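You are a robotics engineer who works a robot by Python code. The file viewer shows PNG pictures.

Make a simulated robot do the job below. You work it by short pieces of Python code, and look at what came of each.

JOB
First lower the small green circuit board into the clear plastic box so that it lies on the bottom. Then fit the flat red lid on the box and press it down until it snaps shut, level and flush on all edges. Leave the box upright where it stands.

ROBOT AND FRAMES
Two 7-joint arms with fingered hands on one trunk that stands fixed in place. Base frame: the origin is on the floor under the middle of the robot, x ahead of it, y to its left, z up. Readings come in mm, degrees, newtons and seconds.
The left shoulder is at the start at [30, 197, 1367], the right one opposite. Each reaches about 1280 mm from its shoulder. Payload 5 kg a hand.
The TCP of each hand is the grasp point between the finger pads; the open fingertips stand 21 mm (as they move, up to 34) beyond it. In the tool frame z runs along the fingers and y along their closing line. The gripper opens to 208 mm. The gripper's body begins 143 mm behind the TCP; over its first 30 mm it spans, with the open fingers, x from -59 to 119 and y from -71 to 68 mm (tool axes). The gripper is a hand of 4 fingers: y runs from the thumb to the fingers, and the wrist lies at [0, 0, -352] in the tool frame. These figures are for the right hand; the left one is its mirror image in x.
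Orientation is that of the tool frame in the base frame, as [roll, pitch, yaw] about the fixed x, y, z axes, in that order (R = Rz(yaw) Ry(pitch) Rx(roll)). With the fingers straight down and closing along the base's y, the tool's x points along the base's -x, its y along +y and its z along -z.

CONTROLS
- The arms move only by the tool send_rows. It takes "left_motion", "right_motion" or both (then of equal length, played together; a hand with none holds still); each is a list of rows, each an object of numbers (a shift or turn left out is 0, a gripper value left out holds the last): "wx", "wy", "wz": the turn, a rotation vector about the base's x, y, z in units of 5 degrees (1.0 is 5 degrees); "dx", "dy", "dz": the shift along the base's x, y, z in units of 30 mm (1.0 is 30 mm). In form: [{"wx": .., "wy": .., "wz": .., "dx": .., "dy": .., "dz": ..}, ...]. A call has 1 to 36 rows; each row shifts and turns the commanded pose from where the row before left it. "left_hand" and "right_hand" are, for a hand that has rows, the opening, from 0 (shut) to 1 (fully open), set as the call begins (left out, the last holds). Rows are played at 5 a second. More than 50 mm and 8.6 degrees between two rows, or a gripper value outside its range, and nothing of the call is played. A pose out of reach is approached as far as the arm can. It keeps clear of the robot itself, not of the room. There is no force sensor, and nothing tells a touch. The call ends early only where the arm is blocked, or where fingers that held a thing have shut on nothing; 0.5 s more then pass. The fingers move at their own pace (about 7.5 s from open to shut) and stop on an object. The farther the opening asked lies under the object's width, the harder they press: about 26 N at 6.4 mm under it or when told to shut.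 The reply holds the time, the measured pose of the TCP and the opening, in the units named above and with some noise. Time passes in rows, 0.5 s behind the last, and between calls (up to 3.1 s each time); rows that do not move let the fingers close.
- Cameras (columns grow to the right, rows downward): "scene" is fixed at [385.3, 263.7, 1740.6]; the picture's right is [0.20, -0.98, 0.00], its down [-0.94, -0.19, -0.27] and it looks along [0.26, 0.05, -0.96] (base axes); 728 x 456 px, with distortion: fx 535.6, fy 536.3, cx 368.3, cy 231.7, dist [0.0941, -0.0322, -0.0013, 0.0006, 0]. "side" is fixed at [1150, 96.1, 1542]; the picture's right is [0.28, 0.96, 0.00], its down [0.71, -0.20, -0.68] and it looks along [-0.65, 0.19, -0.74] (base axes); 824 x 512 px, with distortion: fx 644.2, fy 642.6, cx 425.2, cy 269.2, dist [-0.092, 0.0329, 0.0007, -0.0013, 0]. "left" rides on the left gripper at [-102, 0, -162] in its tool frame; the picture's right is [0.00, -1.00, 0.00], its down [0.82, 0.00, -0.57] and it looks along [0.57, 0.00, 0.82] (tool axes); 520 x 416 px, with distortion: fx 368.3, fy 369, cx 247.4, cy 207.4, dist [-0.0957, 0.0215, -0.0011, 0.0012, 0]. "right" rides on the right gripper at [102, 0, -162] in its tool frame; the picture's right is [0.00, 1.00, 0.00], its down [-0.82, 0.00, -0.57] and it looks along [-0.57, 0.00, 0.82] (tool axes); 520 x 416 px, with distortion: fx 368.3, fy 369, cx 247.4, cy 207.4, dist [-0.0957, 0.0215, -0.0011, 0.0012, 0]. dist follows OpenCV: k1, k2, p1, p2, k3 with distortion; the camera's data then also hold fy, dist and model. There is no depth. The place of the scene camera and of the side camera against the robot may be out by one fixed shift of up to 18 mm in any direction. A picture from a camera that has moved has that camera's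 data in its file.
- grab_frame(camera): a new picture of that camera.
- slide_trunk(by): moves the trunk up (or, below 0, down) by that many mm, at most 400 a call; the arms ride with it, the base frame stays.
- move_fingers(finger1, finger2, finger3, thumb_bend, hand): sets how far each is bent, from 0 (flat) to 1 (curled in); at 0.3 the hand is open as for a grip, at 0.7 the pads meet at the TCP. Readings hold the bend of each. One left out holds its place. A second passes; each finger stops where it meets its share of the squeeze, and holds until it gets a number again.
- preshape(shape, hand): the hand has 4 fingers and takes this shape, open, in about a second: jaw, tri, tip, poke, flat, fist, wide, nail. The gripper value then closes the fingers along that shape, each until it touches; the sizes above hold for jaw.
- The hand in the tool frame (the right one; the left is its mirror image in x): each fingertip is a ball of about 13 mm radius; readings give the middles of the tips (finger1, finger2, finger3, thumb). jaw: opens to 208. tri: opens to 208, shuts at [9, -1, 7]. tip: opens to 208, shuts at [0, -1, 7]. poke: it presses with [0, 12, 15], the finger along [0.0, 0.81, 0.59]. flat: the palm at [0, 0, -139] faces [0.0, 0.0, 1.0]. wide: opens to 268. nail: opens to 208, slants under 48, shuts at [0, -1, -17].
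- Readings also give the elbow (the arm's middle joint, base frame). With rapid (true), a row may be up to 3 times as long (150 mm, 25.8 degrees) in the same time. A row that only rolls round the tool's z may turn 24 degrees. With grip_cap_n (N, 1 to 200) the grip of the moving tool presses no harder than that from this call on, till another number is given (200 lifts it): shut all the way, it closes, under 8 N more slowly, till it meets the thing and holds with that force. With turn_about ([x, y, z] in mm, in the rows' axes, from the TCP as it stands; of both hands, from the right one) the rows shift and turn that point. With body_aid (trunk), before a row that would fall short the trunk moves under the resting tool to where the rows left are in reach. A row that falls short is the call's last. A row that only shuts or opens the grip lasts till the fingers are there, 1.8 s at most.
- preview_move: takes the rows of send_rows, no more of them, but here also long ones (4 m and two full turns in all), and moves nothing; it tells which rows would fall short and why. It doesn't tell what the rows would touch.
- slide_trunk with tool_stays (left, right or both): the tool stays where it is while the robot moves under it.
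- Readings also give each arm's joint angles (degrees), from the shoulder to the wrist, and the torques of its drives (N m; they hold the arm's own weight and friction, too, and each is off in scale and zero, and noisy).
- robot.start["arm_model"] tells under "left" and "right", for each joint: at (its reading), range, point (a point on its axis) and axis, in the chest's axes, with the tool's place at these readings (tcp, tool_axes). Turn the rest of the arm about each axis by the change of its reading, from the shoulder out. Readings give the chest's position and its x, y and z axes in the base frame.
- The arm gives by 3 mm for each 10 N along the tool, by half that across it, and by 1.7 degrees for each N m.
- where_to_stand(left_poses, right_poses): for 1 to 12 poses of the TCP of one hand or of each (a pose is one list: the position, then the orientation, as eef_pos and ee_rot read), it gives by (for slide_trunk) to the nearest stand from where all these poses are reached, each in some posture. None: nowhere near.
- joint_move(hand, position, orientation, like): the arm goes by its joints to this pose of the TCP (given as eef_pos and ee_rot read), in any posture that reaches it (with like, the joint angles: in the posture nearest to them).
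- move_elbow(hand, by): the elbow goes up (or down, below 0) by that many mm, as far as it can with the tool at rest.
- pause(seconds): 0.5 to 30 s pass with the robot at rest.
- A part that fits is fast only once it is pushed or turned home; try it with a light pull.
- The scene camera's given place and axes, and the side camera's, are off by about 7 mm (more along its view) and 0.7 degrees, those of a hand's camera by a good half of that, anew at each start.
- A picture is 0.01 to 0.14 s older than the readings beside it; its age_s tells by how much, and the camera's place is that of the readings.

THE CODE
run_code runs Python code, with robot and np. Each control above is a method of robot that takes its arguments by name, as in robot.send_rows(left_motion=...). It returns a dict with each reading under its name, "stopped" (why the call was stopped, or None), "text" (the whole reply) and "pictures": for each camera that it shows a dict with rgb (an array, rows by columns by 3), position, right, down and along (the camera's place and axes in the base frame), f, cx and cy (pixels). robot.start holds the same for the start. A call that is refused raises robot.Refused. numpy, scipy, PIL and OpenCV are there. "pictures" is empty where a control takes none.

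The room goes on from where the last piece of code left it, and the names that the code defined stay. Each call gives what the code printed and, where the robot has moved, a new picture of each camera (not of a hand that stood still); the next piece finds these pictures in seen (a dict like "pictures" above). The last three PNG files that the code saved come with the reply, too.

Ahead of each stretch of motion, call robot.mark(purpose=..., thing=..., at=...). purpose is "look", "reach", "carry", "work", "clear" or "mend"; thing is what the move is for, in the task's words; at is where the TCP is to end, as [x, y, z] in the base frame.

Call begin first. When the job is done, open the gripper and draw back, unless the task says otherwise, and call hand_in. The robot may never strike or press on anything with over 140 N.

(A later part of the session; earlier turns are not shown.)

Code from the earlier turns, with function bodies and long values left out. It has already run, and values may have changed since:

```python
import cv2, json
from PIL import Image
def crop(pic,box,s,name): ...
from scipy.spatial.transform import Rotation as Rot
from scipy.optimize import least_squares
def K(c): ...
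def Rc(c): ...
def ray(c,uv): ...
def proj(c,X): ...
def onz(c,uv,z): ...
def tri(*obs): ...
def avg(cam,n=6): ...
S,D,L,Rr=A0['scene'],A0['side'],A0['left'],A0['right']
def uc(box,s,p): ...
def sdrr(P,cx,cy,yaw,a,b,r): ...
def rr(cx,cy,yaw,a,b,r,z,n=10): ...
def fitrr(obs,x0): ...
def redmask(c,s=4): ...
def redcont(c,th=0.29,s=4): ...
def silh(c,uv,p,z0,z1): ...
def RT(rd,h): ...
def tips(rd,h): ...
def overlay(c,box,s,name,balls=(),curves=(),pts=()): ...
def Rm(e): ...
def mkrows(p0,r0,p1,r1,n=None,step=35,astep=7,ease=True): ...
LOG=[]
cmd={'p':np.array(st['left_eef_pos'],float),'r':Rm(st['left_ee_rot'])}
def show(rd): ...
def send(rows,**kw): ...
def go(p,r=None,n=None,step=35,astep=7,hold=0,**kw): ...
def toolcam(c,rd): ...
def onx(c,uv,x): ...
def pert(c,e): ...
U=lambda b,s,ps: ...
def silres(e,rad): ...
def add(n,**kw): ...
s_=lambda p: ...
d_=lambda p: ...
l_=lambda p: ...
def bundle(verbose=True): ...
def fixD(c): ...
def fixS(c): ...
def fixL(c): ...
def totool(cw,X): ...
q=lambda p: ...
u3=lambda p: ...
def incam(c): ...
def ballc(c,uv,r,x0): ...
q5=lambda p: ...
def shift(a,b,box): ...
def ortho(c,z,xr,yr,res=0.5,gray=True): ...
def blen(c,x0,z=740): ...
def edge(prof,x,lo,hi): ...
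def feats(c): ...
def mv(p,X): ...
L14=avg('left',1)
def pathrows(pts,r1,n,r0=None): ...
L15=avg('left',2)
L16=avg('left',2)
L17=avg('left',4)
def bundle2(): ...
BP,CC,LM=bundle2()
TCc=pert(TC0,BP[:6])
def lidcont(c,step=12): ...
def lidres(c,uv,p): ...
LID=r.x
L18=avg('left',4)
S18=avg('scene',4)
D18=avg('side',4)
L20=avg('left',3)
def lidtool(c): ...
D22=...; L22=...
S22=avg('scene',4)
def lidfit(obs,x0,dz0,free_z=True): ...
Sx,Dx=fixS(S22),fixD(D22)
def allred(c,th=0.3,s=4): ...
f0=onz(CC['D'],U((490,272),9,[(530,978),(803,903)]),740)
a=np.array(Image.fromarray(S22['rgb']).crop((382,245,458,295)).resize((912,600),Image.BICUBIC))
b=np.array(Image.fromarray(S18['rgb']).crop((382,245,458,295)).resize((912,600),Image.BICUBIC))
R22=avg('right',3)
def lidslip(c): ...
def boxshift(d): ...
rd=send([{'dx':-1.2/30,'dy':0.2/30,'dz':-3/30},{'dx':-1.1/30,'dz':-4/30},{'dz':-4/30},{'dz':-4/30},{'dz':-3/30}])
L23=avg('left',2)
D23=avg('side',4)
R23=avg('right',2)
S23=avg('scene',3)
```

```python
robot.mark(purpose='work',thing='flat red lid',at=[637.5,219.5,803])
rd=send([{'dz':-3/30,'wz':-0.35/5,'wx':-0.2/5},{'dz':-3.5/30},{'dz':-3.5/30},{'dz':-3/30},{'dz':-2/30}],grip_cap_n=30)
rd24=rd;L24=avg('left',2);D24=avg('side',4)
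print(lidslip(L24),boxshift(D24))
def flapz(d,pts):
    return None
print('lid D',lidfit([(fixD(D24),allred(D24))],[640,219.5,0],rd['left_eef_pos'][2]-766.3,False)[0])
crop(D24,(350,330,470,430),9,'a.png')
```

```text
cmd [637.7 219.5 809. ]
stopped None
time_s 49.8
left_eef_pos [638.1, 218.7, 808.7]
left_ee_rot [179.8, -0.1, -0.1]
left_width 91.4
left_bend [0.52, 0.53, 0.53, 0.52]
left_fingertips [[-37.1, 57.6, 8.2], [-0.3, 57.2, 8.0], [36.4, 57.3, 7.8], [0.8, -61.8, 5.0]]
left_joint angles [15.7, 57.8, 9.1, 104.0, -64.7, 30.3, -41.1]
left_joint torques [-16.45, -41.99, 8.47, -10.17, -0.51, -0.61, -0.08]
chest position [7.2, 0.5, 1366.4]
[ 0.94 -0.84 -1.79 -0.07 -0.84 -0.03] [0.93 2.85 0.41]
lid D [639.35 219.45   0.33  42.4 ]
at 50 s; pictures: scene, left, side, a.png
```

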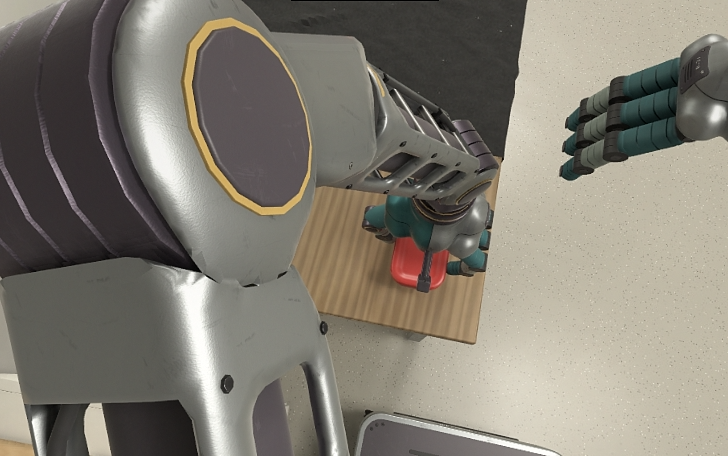

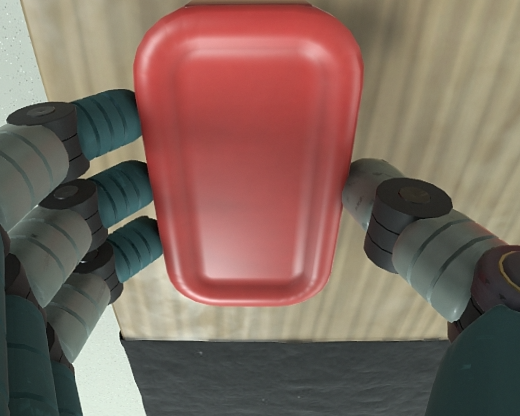

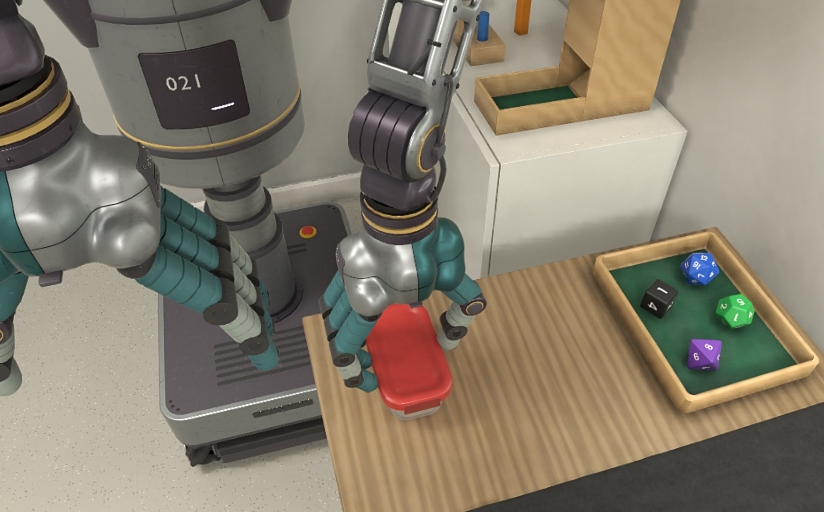

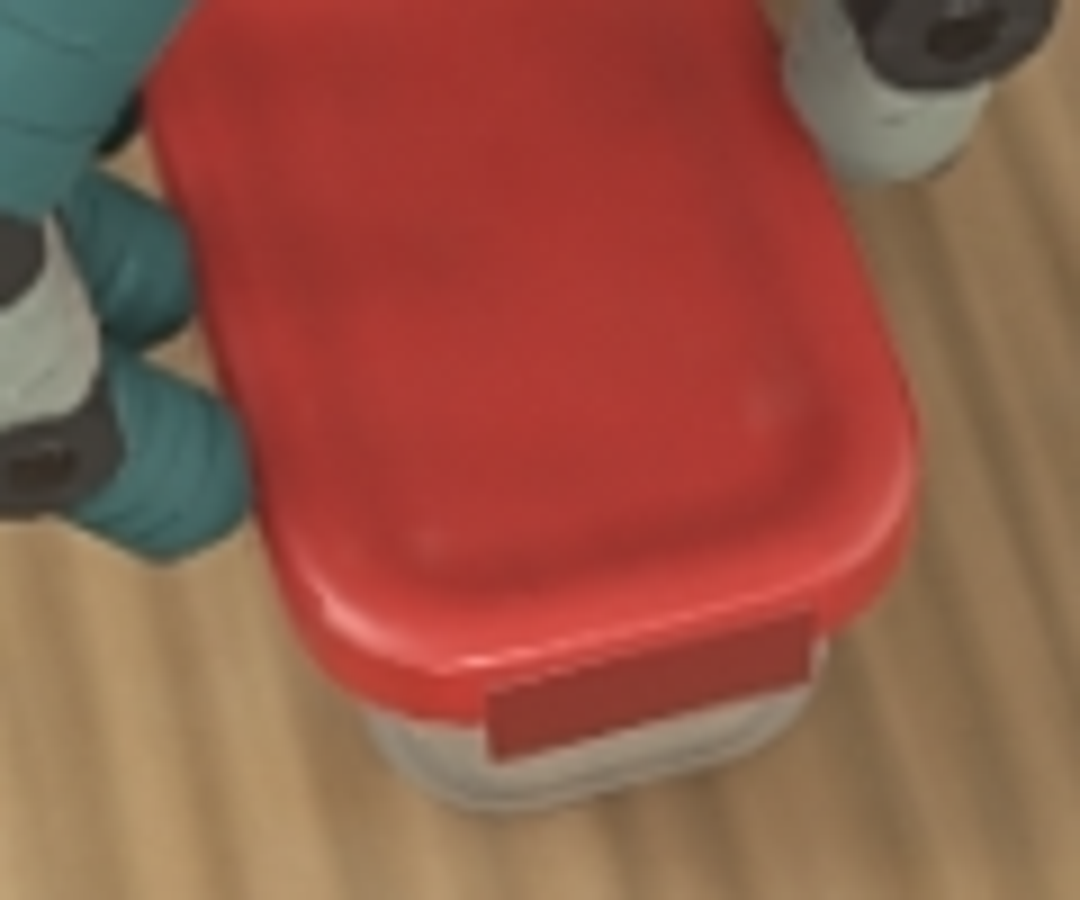

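```python
def press(d,n=3):
    global rd,Lp,Dp
    rd=robot.send_rows(left_motion=[{'dz':-d/n/30}]*n);cmd['p']=cmd['p']+[0,0,-d];LOG.append((cmd['p'].copy(),rd))
    print('cmd z',cmd['p'][2].round(1),rd['stopped'],rd['left_eef_pos'],rd['left_ee_rot'],rd['left_width'],rd['left_joint torques'],rd['left_fingertips'])
    Lp=avg('left',2);Dp=avg('side',3)
for d in (4,4):
    press(d,2)
    print('   lid in hand',lidslip(Lp),'flap shift',shift(D24,Dp,(388,392,428,410)))
crop(Dp,(350,330,470,430),9,'a.png')
```

```text
cmd z 805.0 None [637.2, 218.2, 808.4] [179.8, -0.2, -0.1] 91.4 [-15.81, -37.81, 7.11, -10.74, -0.64, -0.98, 0.04] [[-37.1, 57.6, 8.2], [-0.3, 57.2, 8.0], [36.4, 57.3, 7.8], [0.8, -61.8, 5.0]]
   lid in hand [ 0.89 -0.87 -2.24  0.01 -0.88 -0.05] flap shift [0.21 0.13 0.99]
cmd z 801.0 None [637.8, 219.1, 806.3] [179.8, -0.2, -0.1] 91.4 [-15.16, -36.15, 6.04, -9.77, -0.74, -1.35, 0.03] [[-37.1, 57.6, 8.2], [-0.3, 57.2, 8.0], [36.4, 57.3, 7.8], [0.8, -61.8, 5.0]]
   lid in hand [ 0.84 -0.92 -2.54  0.1  -0.97 -0.06] flap shift [0.12 0.62 0.98]
at 51 s; pictures: scene, side, a.png
```

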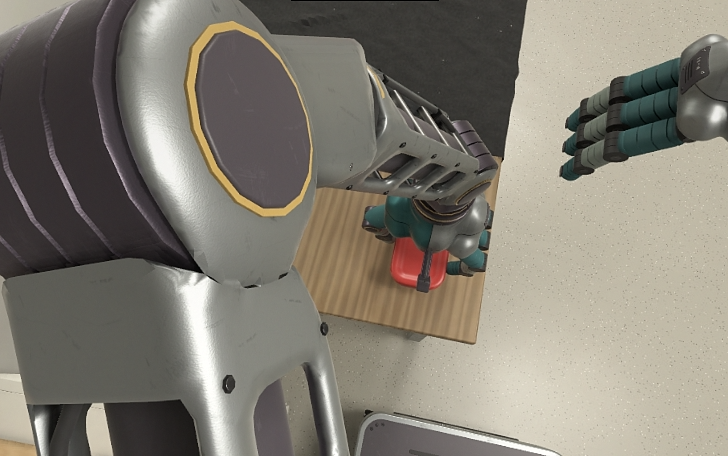

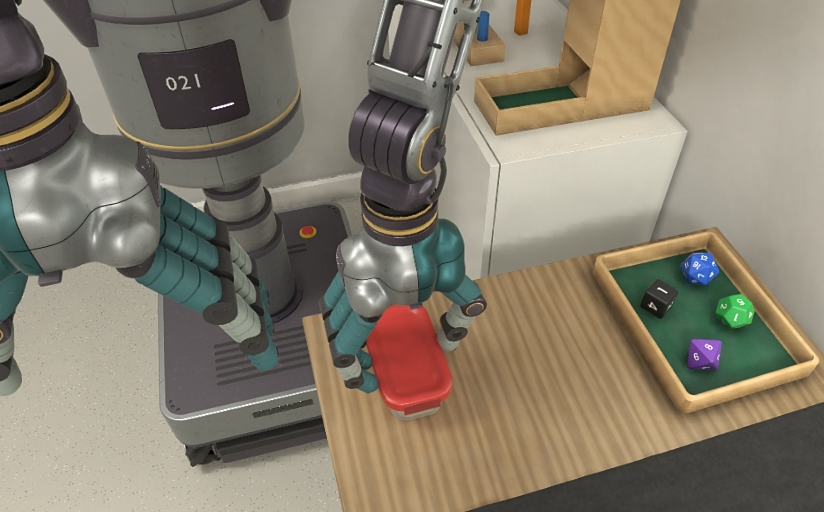

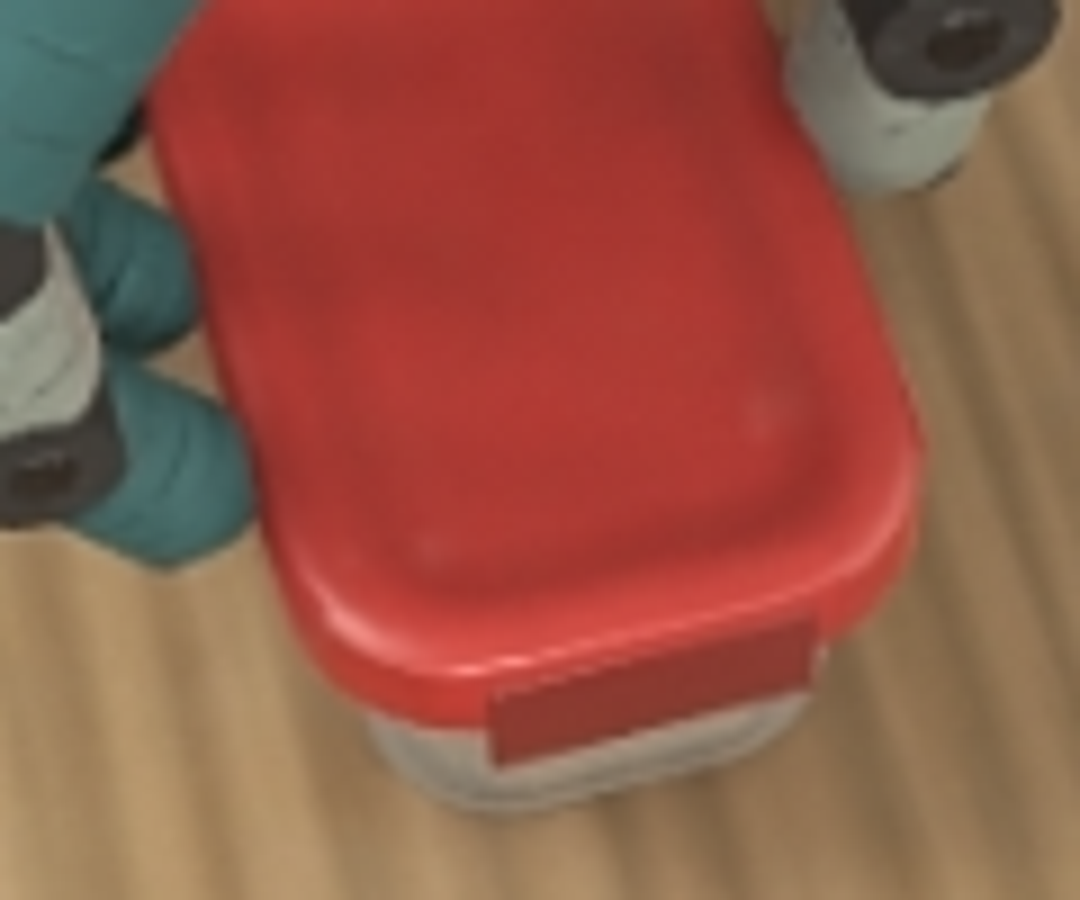

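```python
for d in (5,5):
    press(d,2)
    ls=lidslip(Lp)
    print('   lid in hand',ls,'flap shift',shift(D24,Dp,(388,392,428,410)))
    if ls[2]<-5.5: break
crop(Dp,(350,330,470,430),9,'a.png')
```

```text
cmd z 796.0 None [637.8, 218.2, 806.4] [179.8, -0.2, -0.1] 91.5 [-13.1, -31.99, 5.79, -9.83, -0.77, -2.02, 0.0] [[-37.1, 57.6, 8.2], [-0.3, 57.2, 8.0], [36.4, 57.3, 7.8], [0.8, -61.8, 5.0]]
   lid in hand [ 0.77 -1.2  -3.16  0.11 -1.05 -0.09] flap shift [0.12 0.71 0.99]
cmd z 791.0 None [639.8, 218.7, 802.3] [179.8, -0.3, -0.1] 91.8 [-11.71, -30.4, 3.33, -10.36, -1.21, -1.58, 0.03] [[-37.1, 57.6, 8.2], [-0.3, 57.2, 8.0], [36.4, 57.3, 7.8], [0.8, -61.8, 5.0]]
   lid in hand [ 0.15 -1.07 -7.28  0.09 -1.12 -0.07] flap shift [0.24 0.87 0.99]
at 52 s; pictures: scene, left, side, a.png
```

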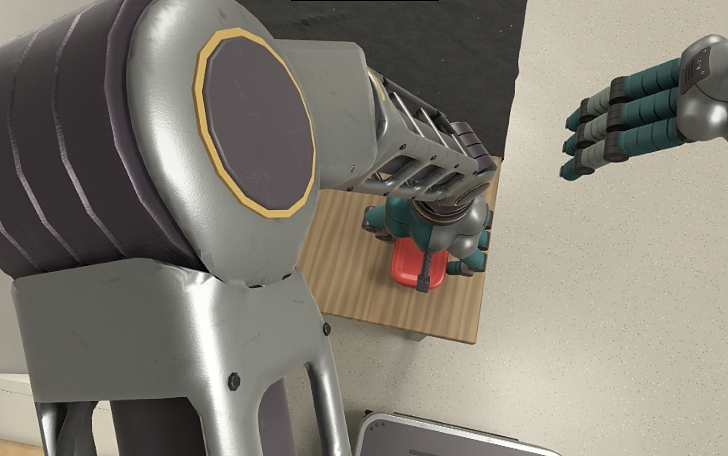

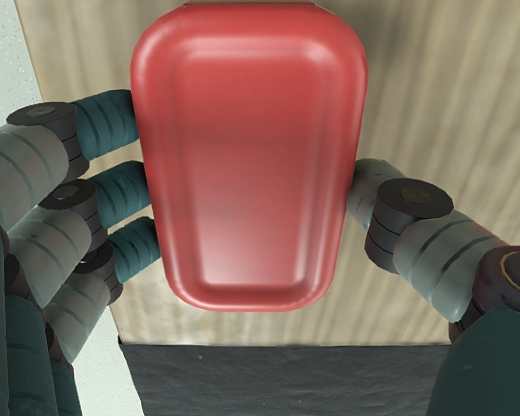

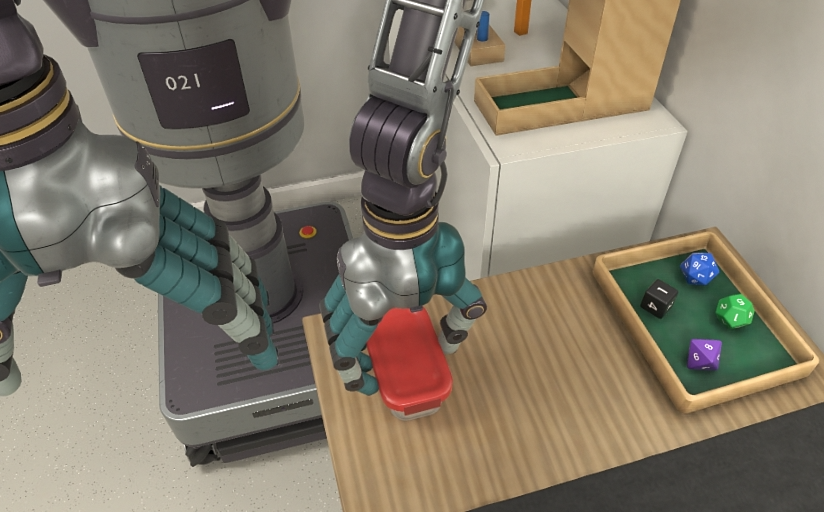

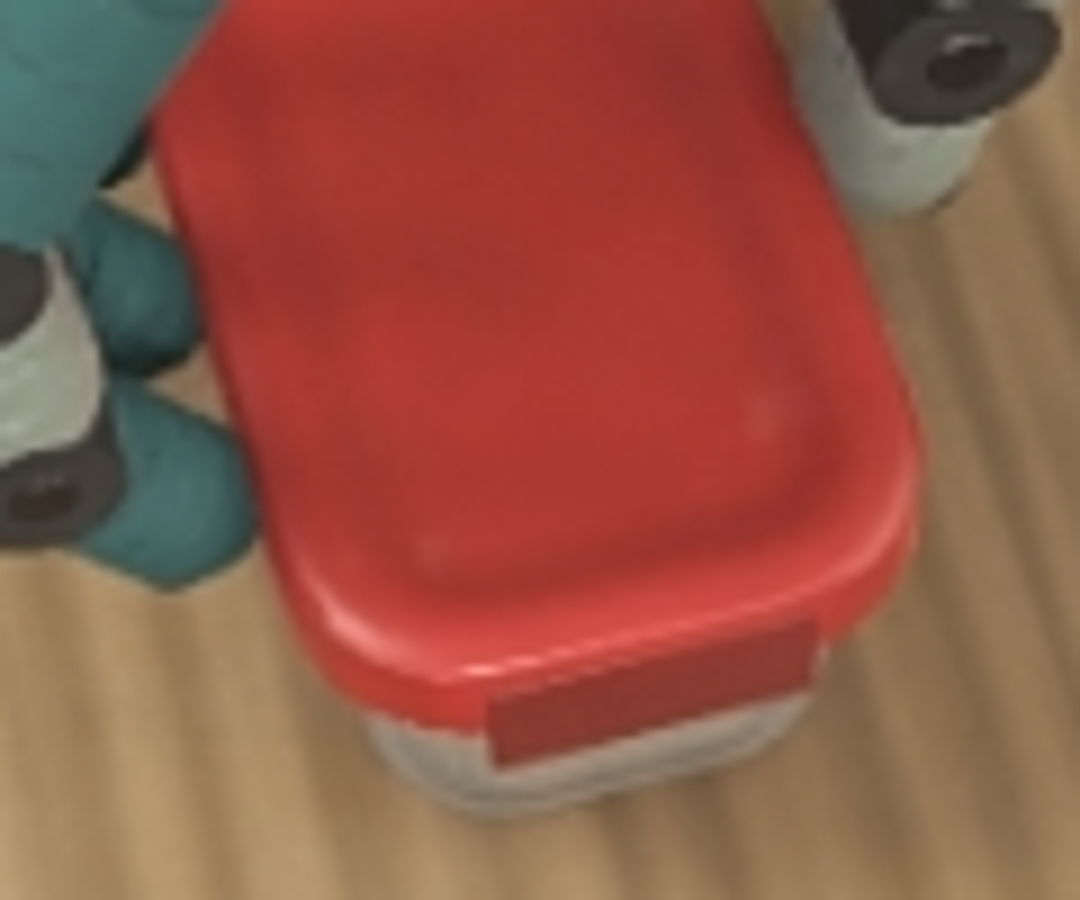

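```python
Dseat=Dp;Lseat=Lp
rd=send([{'dz':d/30} for d in (5,5,3.5,2.5,2)])
Lq=avg('left',2);Dq=avg('side',4)
print('lid in hand',lidslip(Lq),'flap',shift(Dseat,Dq,(388,392,428,410)))
def prof(d):
    # brightness across the box's bottom edge
    g_=d['rgb'].astype(np.float32);t=np.linspace(0,1,30);out=[]
    for k in np.arange(-7,5,0.5):
        u=(408+t*20).astype(np.float32);v=(419.2-t*4.8+k).astype(np.float32)
        s=cv2.remap(g_,u[None],v[None],cv2.INTER_CUBIC)[0].mean(0);out.append(s[2])
    return np.round(out).astype(int)
for d in (D18,Dseat,Dq): print(prof(d))
ims=[np.array(Image.fromarray(d['rgb']).crop((378,385,458,428)).resize((960,516),Image.BICUBIC)) for d in (Dseat,Dq)]
Image.fromarray(np.vstack(ims)).save('a.png')
```

```text
cmd [637.7 219.5 809. ]
stopped None
time_s 53.7
left_eef_pos [637.9, 217.6, 809.3]
left_ee_rot [179.8, -0.1, -0.2]
left_width 91.9
left_bend [0.53, 0.53, 0.53, 0.52]
left_fingertips [[-37.1, 57.6, 8.2], [-0.3, 57.2, 8.0], [36.4, 57.3, 7.8], [0.8, -61.8, 5.0]]
left_joint angles [15.6, 57.8, 8.8, 104.0, -64.6, 29.9, -41.1]
left_joint torques [-17.68, -45.04, 9.37, -10.66, -0.36, -0.4, 0.1]
chest position [6.5, 1.2, 1365.5]
lid in hand [ 0.29 -0.96 -6.44  0.16 -1.12 -0.01] flap [-0.48 -2.36  0.97]
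[126 125 125 125 125 125 125 125 123 118 112 106 105 108 109 104  96  91  90  90  91  93  94  95]
[ 48  47  48  61  85 109 122 123 120 114 107 100  98 102 102  94  82  75  75  77  78  79  80  81]
[113 132 137 133 128 124 120 118 114 109  99  86  76  73  74  76  78  79  80  81  82  82  83  84]
at 54 s; pictures: scene, left, side, a.png
```

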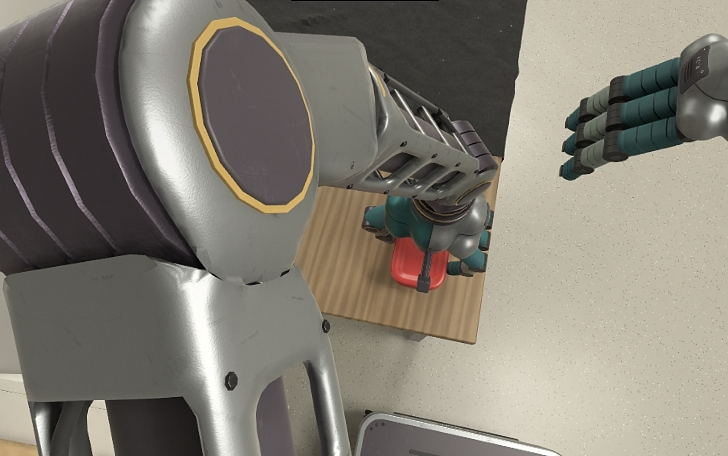

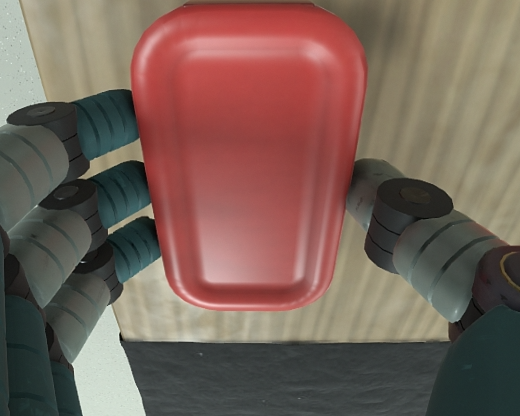

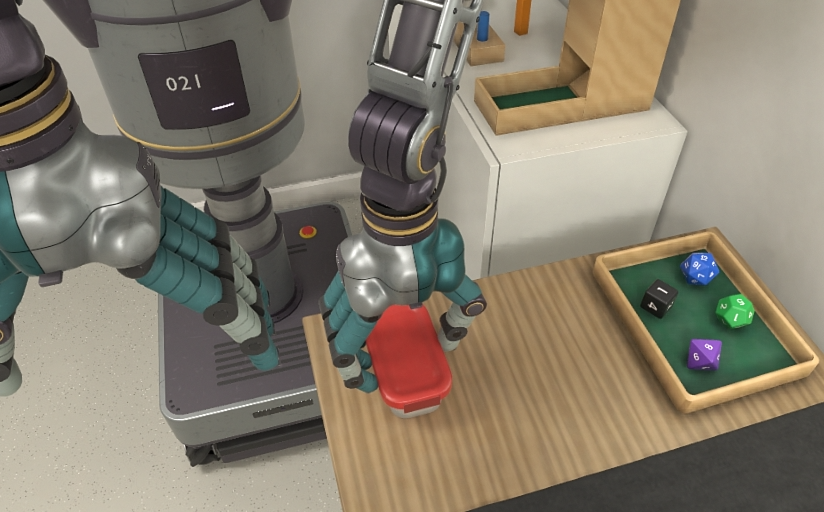

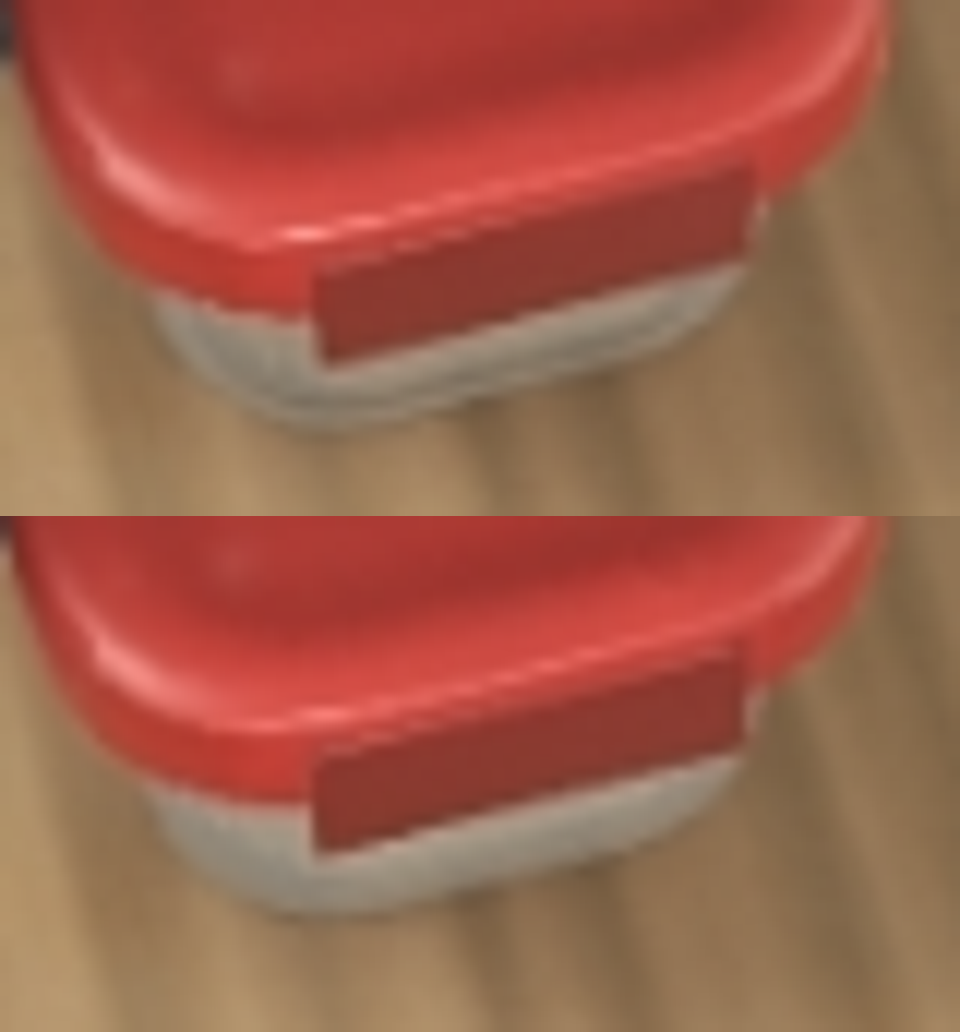

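```python
rd=send([{'dz':-2.5/30,'dy':0.6/30},{'dz':-2.5/30,'dy':0.3/30},{'dz':-1.5/30}])
Lr=avg('left',3);Dr=avg('side',6);Sr=avg('scene',3)
print('lid in hand',lidslip(Lr))
def redge(d,us,v0,v1):
    im=d['rgb'].astype(float);out=[]
    for u in us:
        p=(im[v0:v1,u,0]-im[v0:v1,u,1]);lo,hi=p[:2].mean(),p[-2:].mean()
        out.append(v1-((p-lo)/(hi-lo)).sum())
    return np.round(out,2)
for nm,d in [('first touch',D24),('pressed',Dseat),('now',Dr)]:
    print(nm,'flap',shift(D24,d,(388,392,428,410)),'near corner',shift(D24,d,(418,309,436,326)),'far corner',shift(D24,d,(436,378,456,402)),redge(d,range(418,426,2),303,318),prof(d))
ims=[np.array(Image.fromarray(d['rgb']).crop((378,292,458,335)).resize((960,516),Image.BICUBIC)) for d in (D24,Dr)]
Image.fromarray(np.vstack(ims)).save('a.png')
```

```text
cmd [637.7 220.4 802.5]
stopped None
time_s 54.4
left_eef_pos [637.5, 220.0, 804.8]
left_ee_rot [179.7, -0.1, -0.2]
left_width 91.9
left_bend [0.53, 0.53, 0.53, 0.52]
left_fingertips [[-37.1, 57.6, 8.2], [-0.3, 57.2, 8.0], [36.4, 57.3, 7.8], [0.8, -61.8, 5.0]]
left_joint angles [15.7, 58.3, 8.6, 103.7, -64.7, 29.7, -41.3]
left_joint torques [-15.63, -43.09, 8.49, -10.8, -0.63, -0.55, 0.0]
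chest position [6.2, 1.1, 1365.6]
lid in hand [ 0.22 -0.96 -6.63  0.15 -0.97  0.  ]
first touch flap [0. 0. 1.] near corner [0. 0. 1.] far corner [0. 0. 1.] [306.6  305.86 306.02 307.69] [ 48  58  80 105 120 123 122 120 117 110 103 100 102 104  99  87  77  74  76  78  79  80  82  83]
pressed flap [0.24 0.87 0.99] near corner [0.53 1.85 0.98] far corner [0.31 0.84 0.99] [310.94 309.82 308.44 307.9 ] [ 48  47  48  61  85 109 122 123 120 114 107 100  98 102 102  94  82  75  75  77  78  79  80  81]
now flap [ 0.51 -0.14  0.99] near corner [0.73 0.84 0.98] far corner [0.39 0.06 0.99] [310.27 309.24 308.04 307.33] [ 47  57  79 104 120 123 121 116 109 102 100 103 104  97  84  76  74  76  78  79  80  81  82  83]
at 54 s; pictures: scene, left, side, a.png
```

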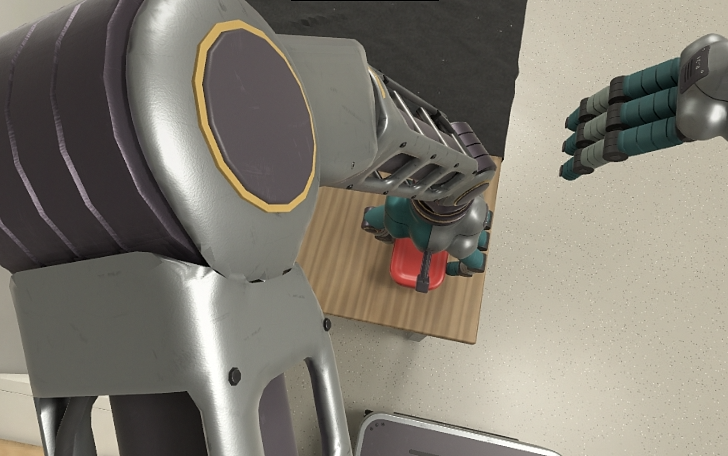

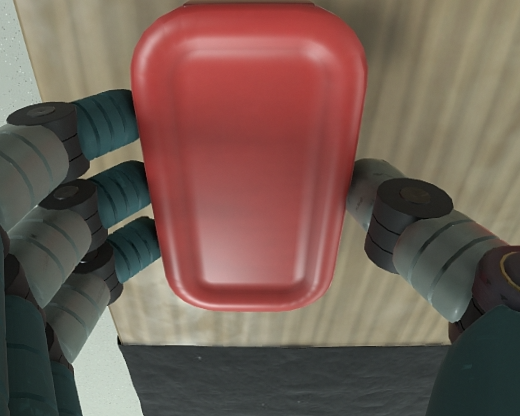

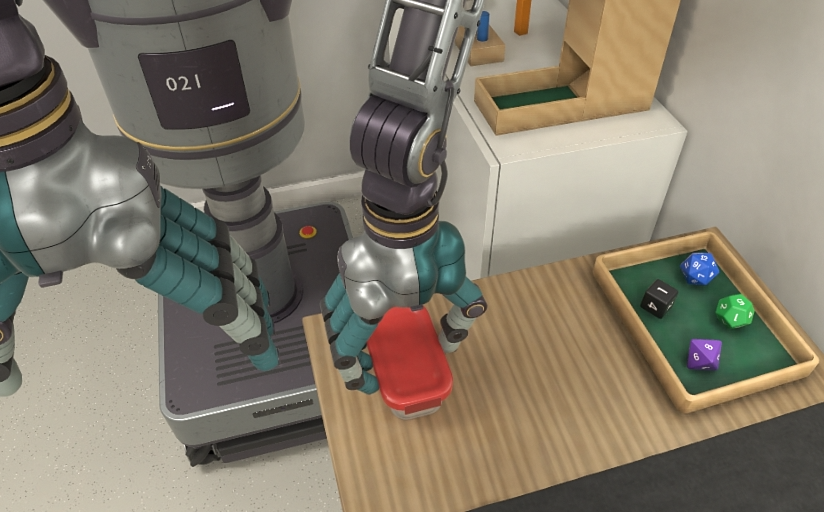

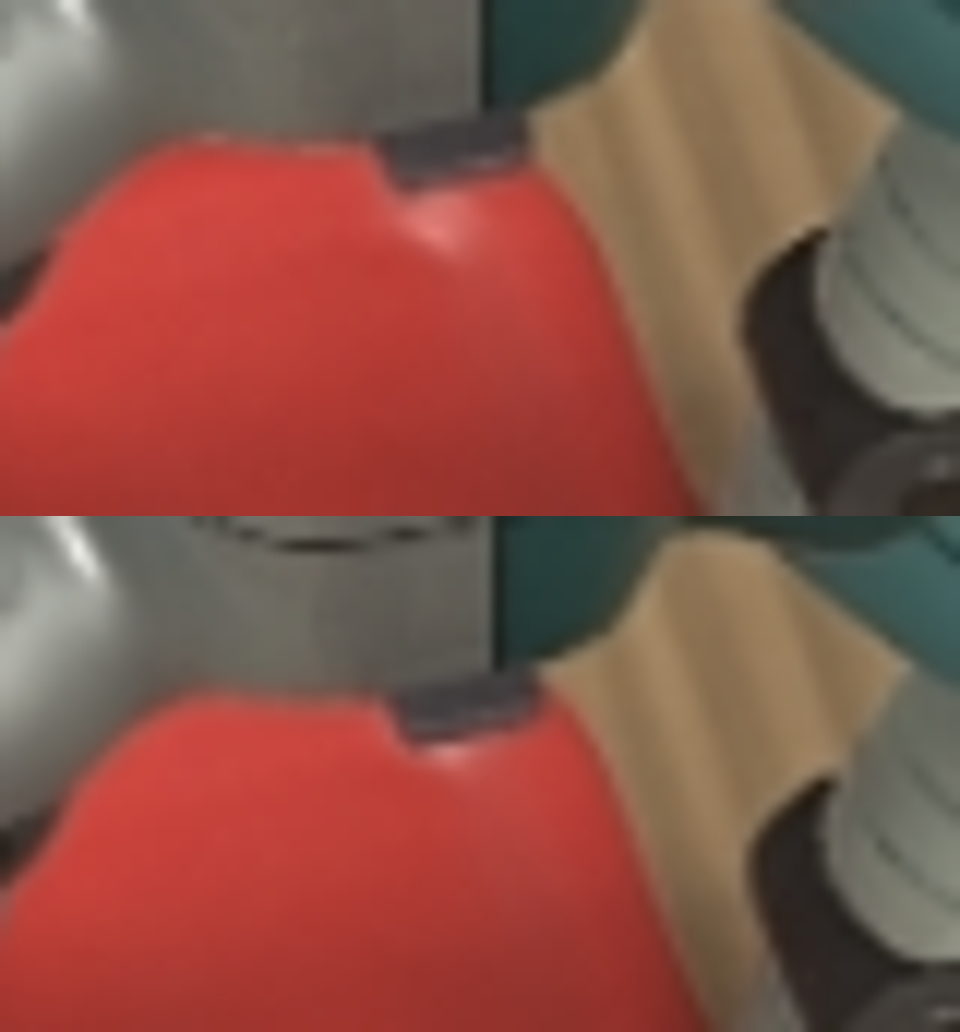

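```python
c20=fixL(L20)
g_=L20['rgb'].astype(float)[:,225:275,1].mean(1)
print([(v,int(g_[v])) for v in range(28,70,2)]);print([(v,int(g_[v])) for v in range(268,306,2)])
for z in (768,766,764,762,760,758):
    a=onz(c20,(249,58),z)[0];b=onz(c20,(249,278),z)[0];print(z,round(a,1),round(b,1),round((a+b)/2,1))
print('lid centre in that view',lidfit([(c20,lidtool(L20))],LID[:3],0.5)[0])
c17=fixL(L17);print('skirt bottom / shoulder heights')
for v in (124,215):
    d=ray(c17,uc((180,270),7,(650,v)));o=c17['position'];print(o+d*(439.2-48-o[1])/d[1])
c16=fixL(L16)
for v in (120,243):
    d=ray(c16,uc((165,340),7,(800,v)));o=c16['position'];print(o+d*(439.2-48-o[1])/d[1])
crop(L14,(330,0,520,95),7,'a.png')
```

```text
[(28, 72), (30, 76), (32, 80), (34, 89), (36, 99), (38, 110), (40, 114), (42, 114), (44, 113), (46, 110), (48, 109), (50, 113), (52, 114), (54, 110), (56, 102), (58, 93), (60, 86), (62, 82), (64, 77), (66, 74), (68, 72)]
[(268, 115), (270, 116), (272, 117), (274, 118), (276, 118), (278, 104), (280, 86), (282, 75), (284, 67), (286, 61), (288, 63), (290, 66), (292, 69), (294, 71), (296, 77), (298, 94), (300, 127), (302, 121), (304, 110)]
768 554.1 677.7 615.9
766 554.5 679.8 617.1
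764 554.9 681.8 618.4
762 555.4 683.9 619.7
760 555.8 686.0 620.9
758 556.3 688.0 622.2
lid centre in that view [617.93 438.5    0.12   1.87]
skirt bottom / shoulder heights
[620.47 391.2  749.72]
[621.   391.2  766.35]
[617.95 391.2  750.37]
[618.66 391.2  766.24]
at 54 s; pictures: a.png
```

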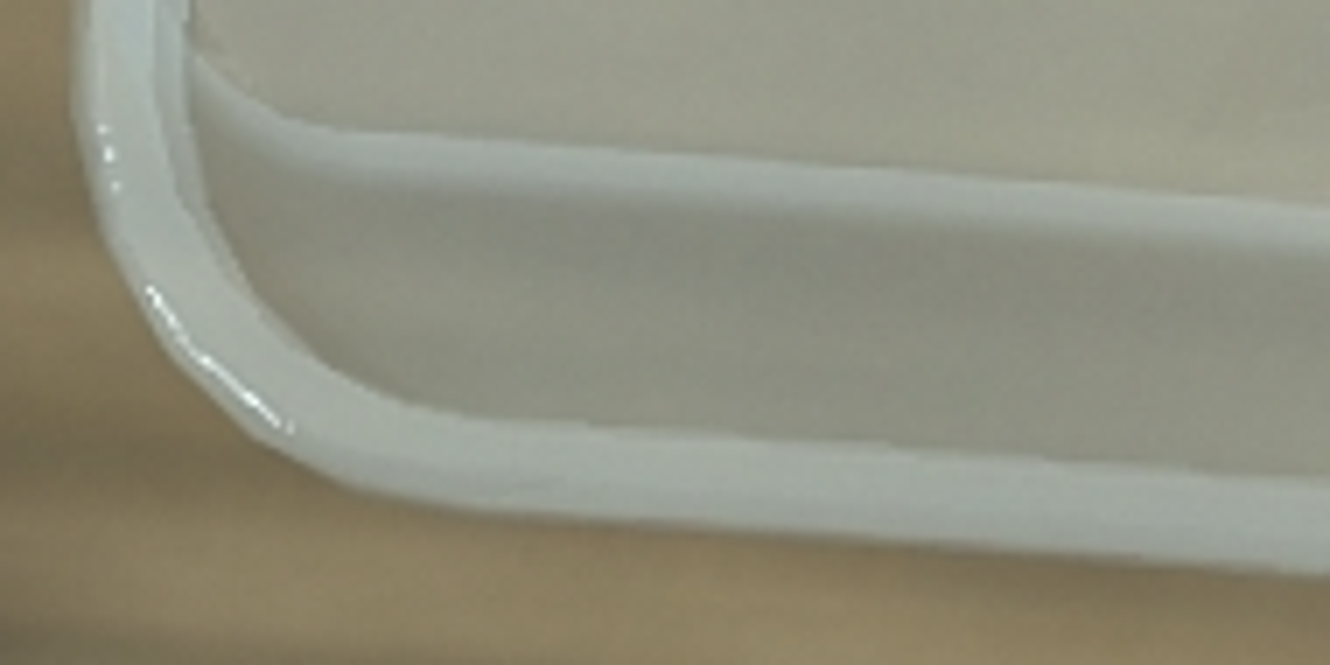

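```python
robot.mark(purpose='clear',thing='flat red lid',at=[615,350,930])
p1=cmd['p']+[0,0,2]
rows=[{'dz':1/30},{'dz':1/30},{'dz':0}]+pathrows([p1,p1+[0,0,25],p1+[0,2,55],[630,270,905],[615,350,930]],cmd['r'],10)
print(robot.preview_move(left_motion=rows)['text'])
rd=send(rows,left_hand=135/208)
Df=avg('side',6);Sf=avg('scene',6);Rf=avg('right',4)
Dfx,Sfx=fixD(Df),fixS(Sf)
def lid6(obs,x0):
    def f(p,ob):
        out=[]
        Rl=Rot.from_rotvec(p[3:],degrees=True).as_matrix()
        for c,uv in ob:
            d=dict(c);d['position']=Rl.T@(c['position']-p[:3])
            for k in['right','down','along']:d[k]=Rl.T@c[k]
            out.append(lidres(d,uv,np.r_[0,0,0,LID[3:6],LID[6]-LID[7],0,LID[8]]))
        return out
    p=np.r_[x0,0,0,0]
    for th in (3.5,1.8):
        ob=[(c,uv[np.abs(e)<th]) for (c,uv),e in zip(obs,f(p,obs))]
        p=least_squares(lambda p:np.concatenate(f(p,ob)),p,loss='soft_l1',f_scale=0.4).x
    return p
print('on table',lid6([(CC['S'],allred(S)),(CC['D'],allred(D))],[620,439,768]))
print('on box',lid6([(Sfx,allred(Sf)),(Dfx,allred(Df))],[639.5,220.5,809]))
crop(Df,(355,295,465,428),8,'a.png');crop(Sf,(378,185,468,298),9,'b.png');crop(Rf,(420,0,520,100),8,'c.png')
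```

```text
every row is in reach
left fingertips at the last pose, as now bent (base frame): [[578.0, 292.0, 921.0], [615.0, 292.0, 921.0], [652.0, 292.0, 921.0], [615.0, 412.0, 924.0]]
cmd [615. 350. 930.]
stopped None
time_s 57.5
left_eef_pos [615.2, 348.9, 928.7]
left_ee_rot [179.6, -0.1, 0.0]
left_width 130.4
left_bend [0.44, 0.44, 0.44, 0.45]
left_fingertips [[-36.9, 80.4, 7.7], [-0.2, 80.0, 7.7], [37.2, 80.5, 7.8], [-0.6, -82.8, 6.2]]
left_joint angles [28.5, 41.7, 15.3, 109.2, -54.2, 36.4, -61.3]
left_joint torques [-14.77, -41.99, 9.82, -13.18, -0.39, -0.34, 0.1]
chest position [5.9, 0.9, 1366.6]
on table [620.46 439.23 768.39  -0.75   0.3    0.21]
on box [640.81 220.53 808.7   -0.17   2.13   0.4 ]
at 57 s; pictures: scene, left, side, a.png, b.png, c.png
```

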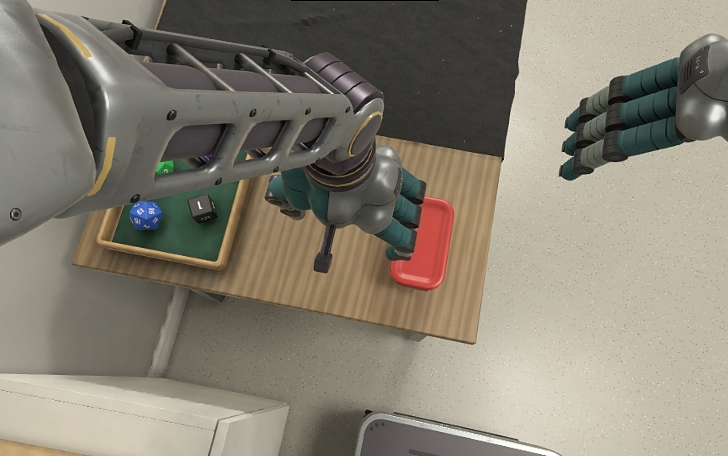

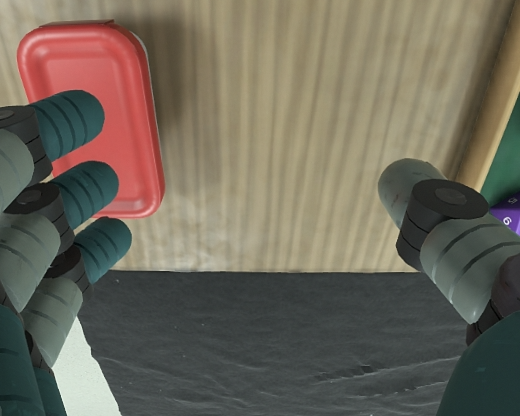

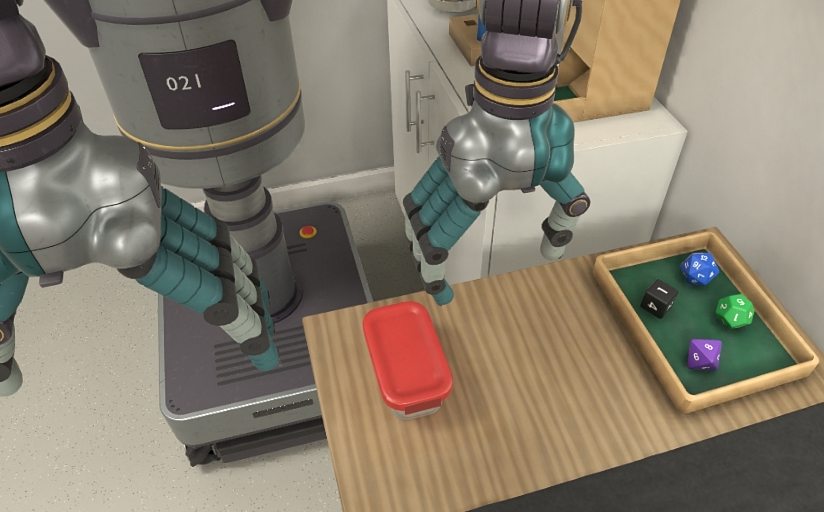

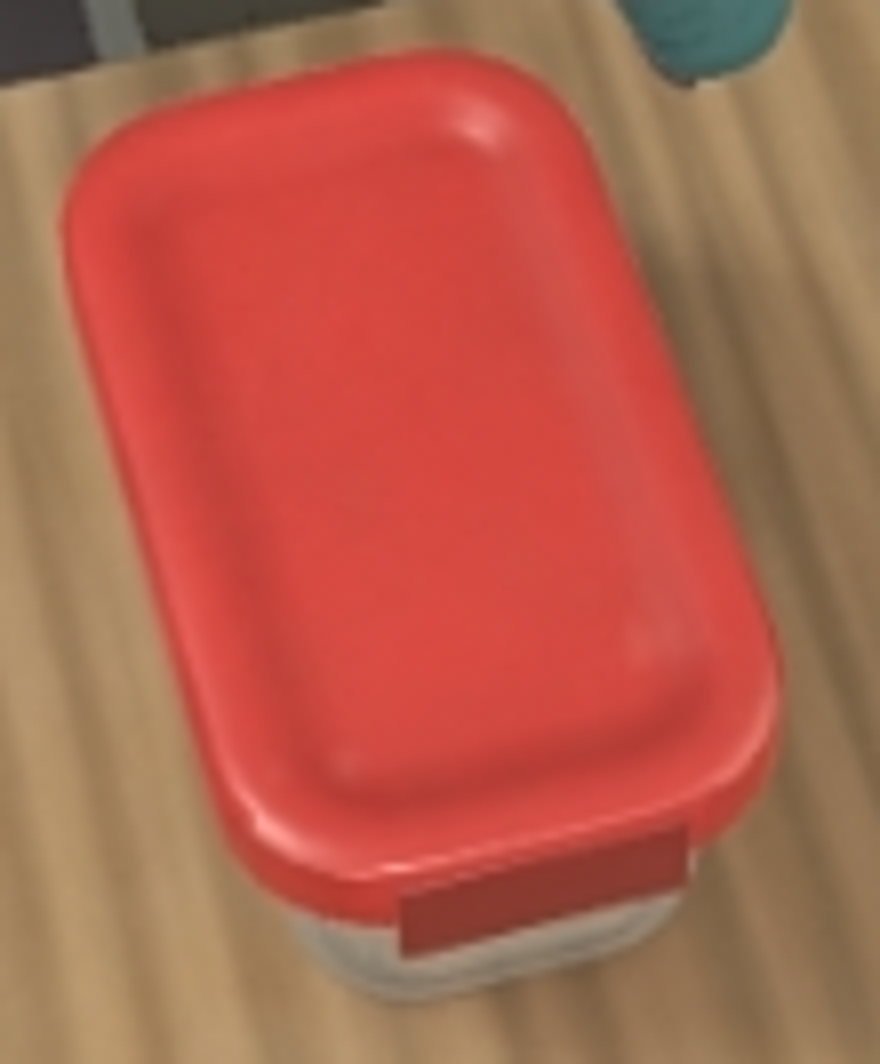

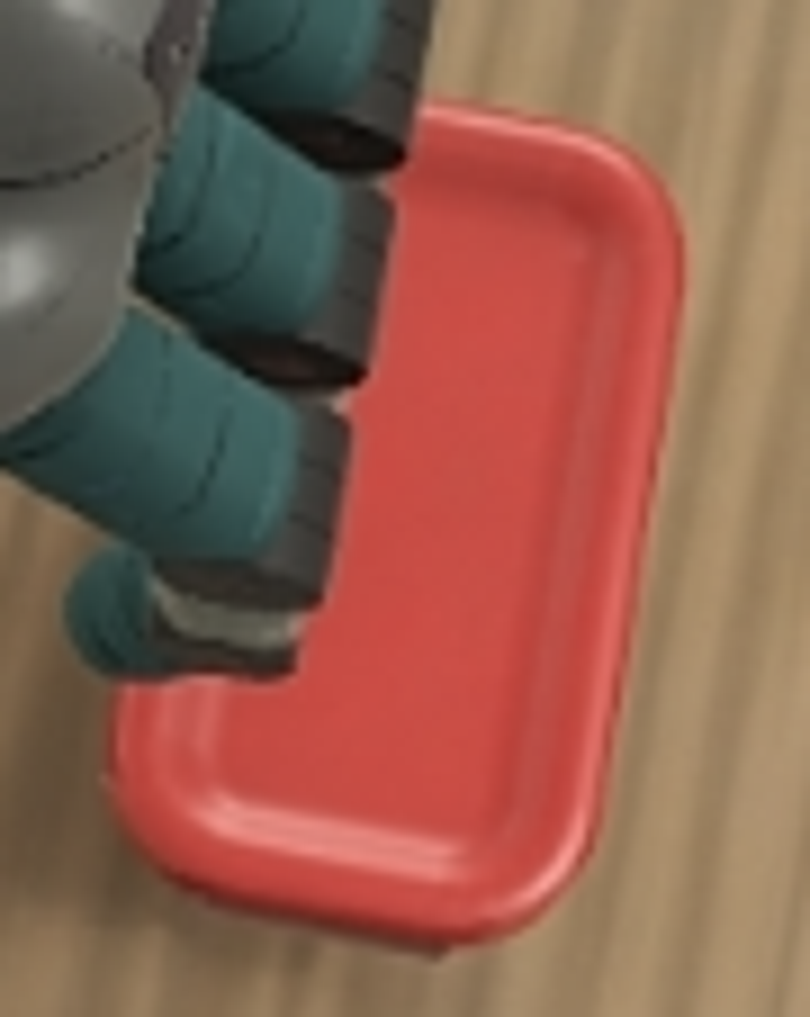

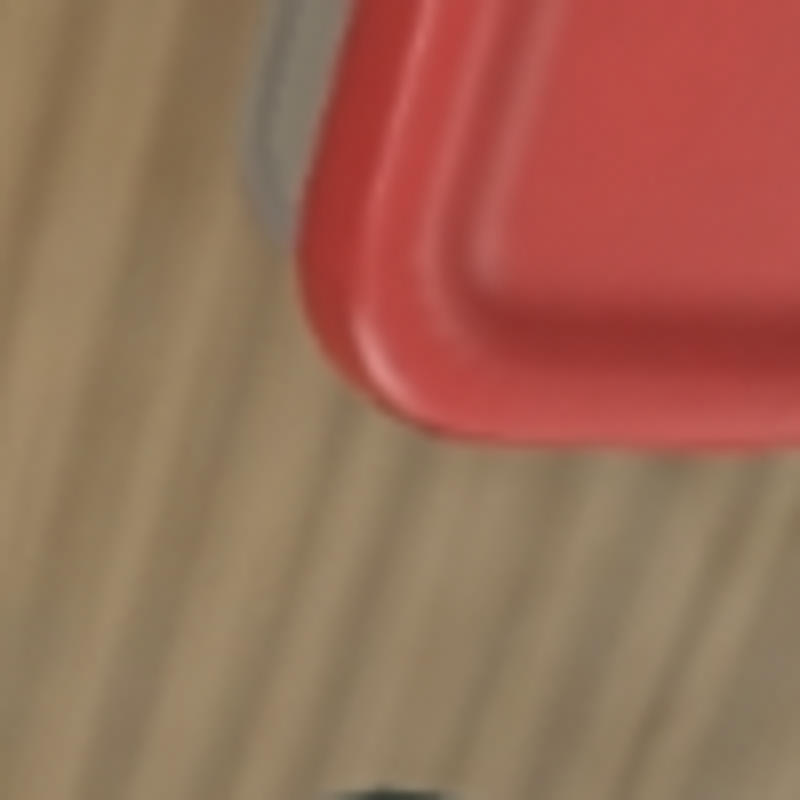

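```python
Lf=avg('left',4);Lfx=fixL(Lf)
uL=allred(Lf,0.2);uL=uL[(uL[:,1]<85)|(uL[:,0]>128)];uL=uL[~((uL[:,1]<30)&(uL[:,0]>38)&(uL[:,0]<118))]
uD=allred(Df);uD=uD[~((uD[:,1]>402)&(uD[:,0]>402)&(uD[:,0]<443))]
uS=allred(Sf);uS=uS[(uS[:,0]>428)|(uS[:,1]>265)]
print('D+L',lid6([(Lfx,uL),(Dfx,uD)],[639.5,220.5,809]))
print('D+L+S',lid6([(Lfx,uL),(Dfx,uD),(Sfx,uS)],[639.5,220.5,809]))
print('L',lid6([(Lfx,uL)],[639.5,220.5,809]),'D',lid6([(Dfx,uD)],[639.5,220.5,809]))
u0=allred(D);u0=u0[~((u0[:,1]>368)&(u0[:,0]>546)&(u0[:,0]<582))]
print('table D+L18',lid6([(fixL(L18),lidtool(L18)),(CC['D'],u0)],[620,439,768]),'D',lid6([(CC['D'],u0)],[620,439,768]),'L',lid6([(fixL(L18),lidtool(L18))],[620,439,768]))
print('since release',shift(Dr,Df,(388,392,428,410)),prof(Df))
p=lidfit([(Lfx,uL),(Dfx,uD)],[639.5,220.5,0.3],41)[0];print(p)
cur3=[rr(*p[:3],*LID[3:6],750+p[3]),rr(*p[:3],*LID[3:6],LID[7]+p[3]-3)]
overlay(Lfx,(0,5,185,230),5,'a.png',curves=cur3);overlay(Dfx,(355,295,465,428),8,'b.png',curves=cur3);overlay(Sfx,(378,185,468,298),9,'c.png',curves=cur3)
```

```text
D+L [637.56 221.46 807.05  -0.17   0.12   0.12]
D+L+S [637.8  221.32 807.6   -0.29  -0.13  -0.12]
L [637.66 222.42 809.73   2.34   0.93   0.09] D [640.41 220.02 812.59  -0.13  -0.89   0.1 ]
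table D+L18 [619.9  439.16 768.41  -0.55   0.4    0.38] D [620.95 438.8  769.51  -0.58  -0.14   0.12] L [618.07 438.87 770.3   -0.15   0.61   0.29]
since release [0.27 0.18 0.95] [ 47  50  65  90 113 123 123 119 113 106 101 101 104 102  93  81  76  76  79  80  81  82  83  84]
[637.34 221.38   0.11  38.75]
at 57 s; pictures: a.png, b.png, c.png
```

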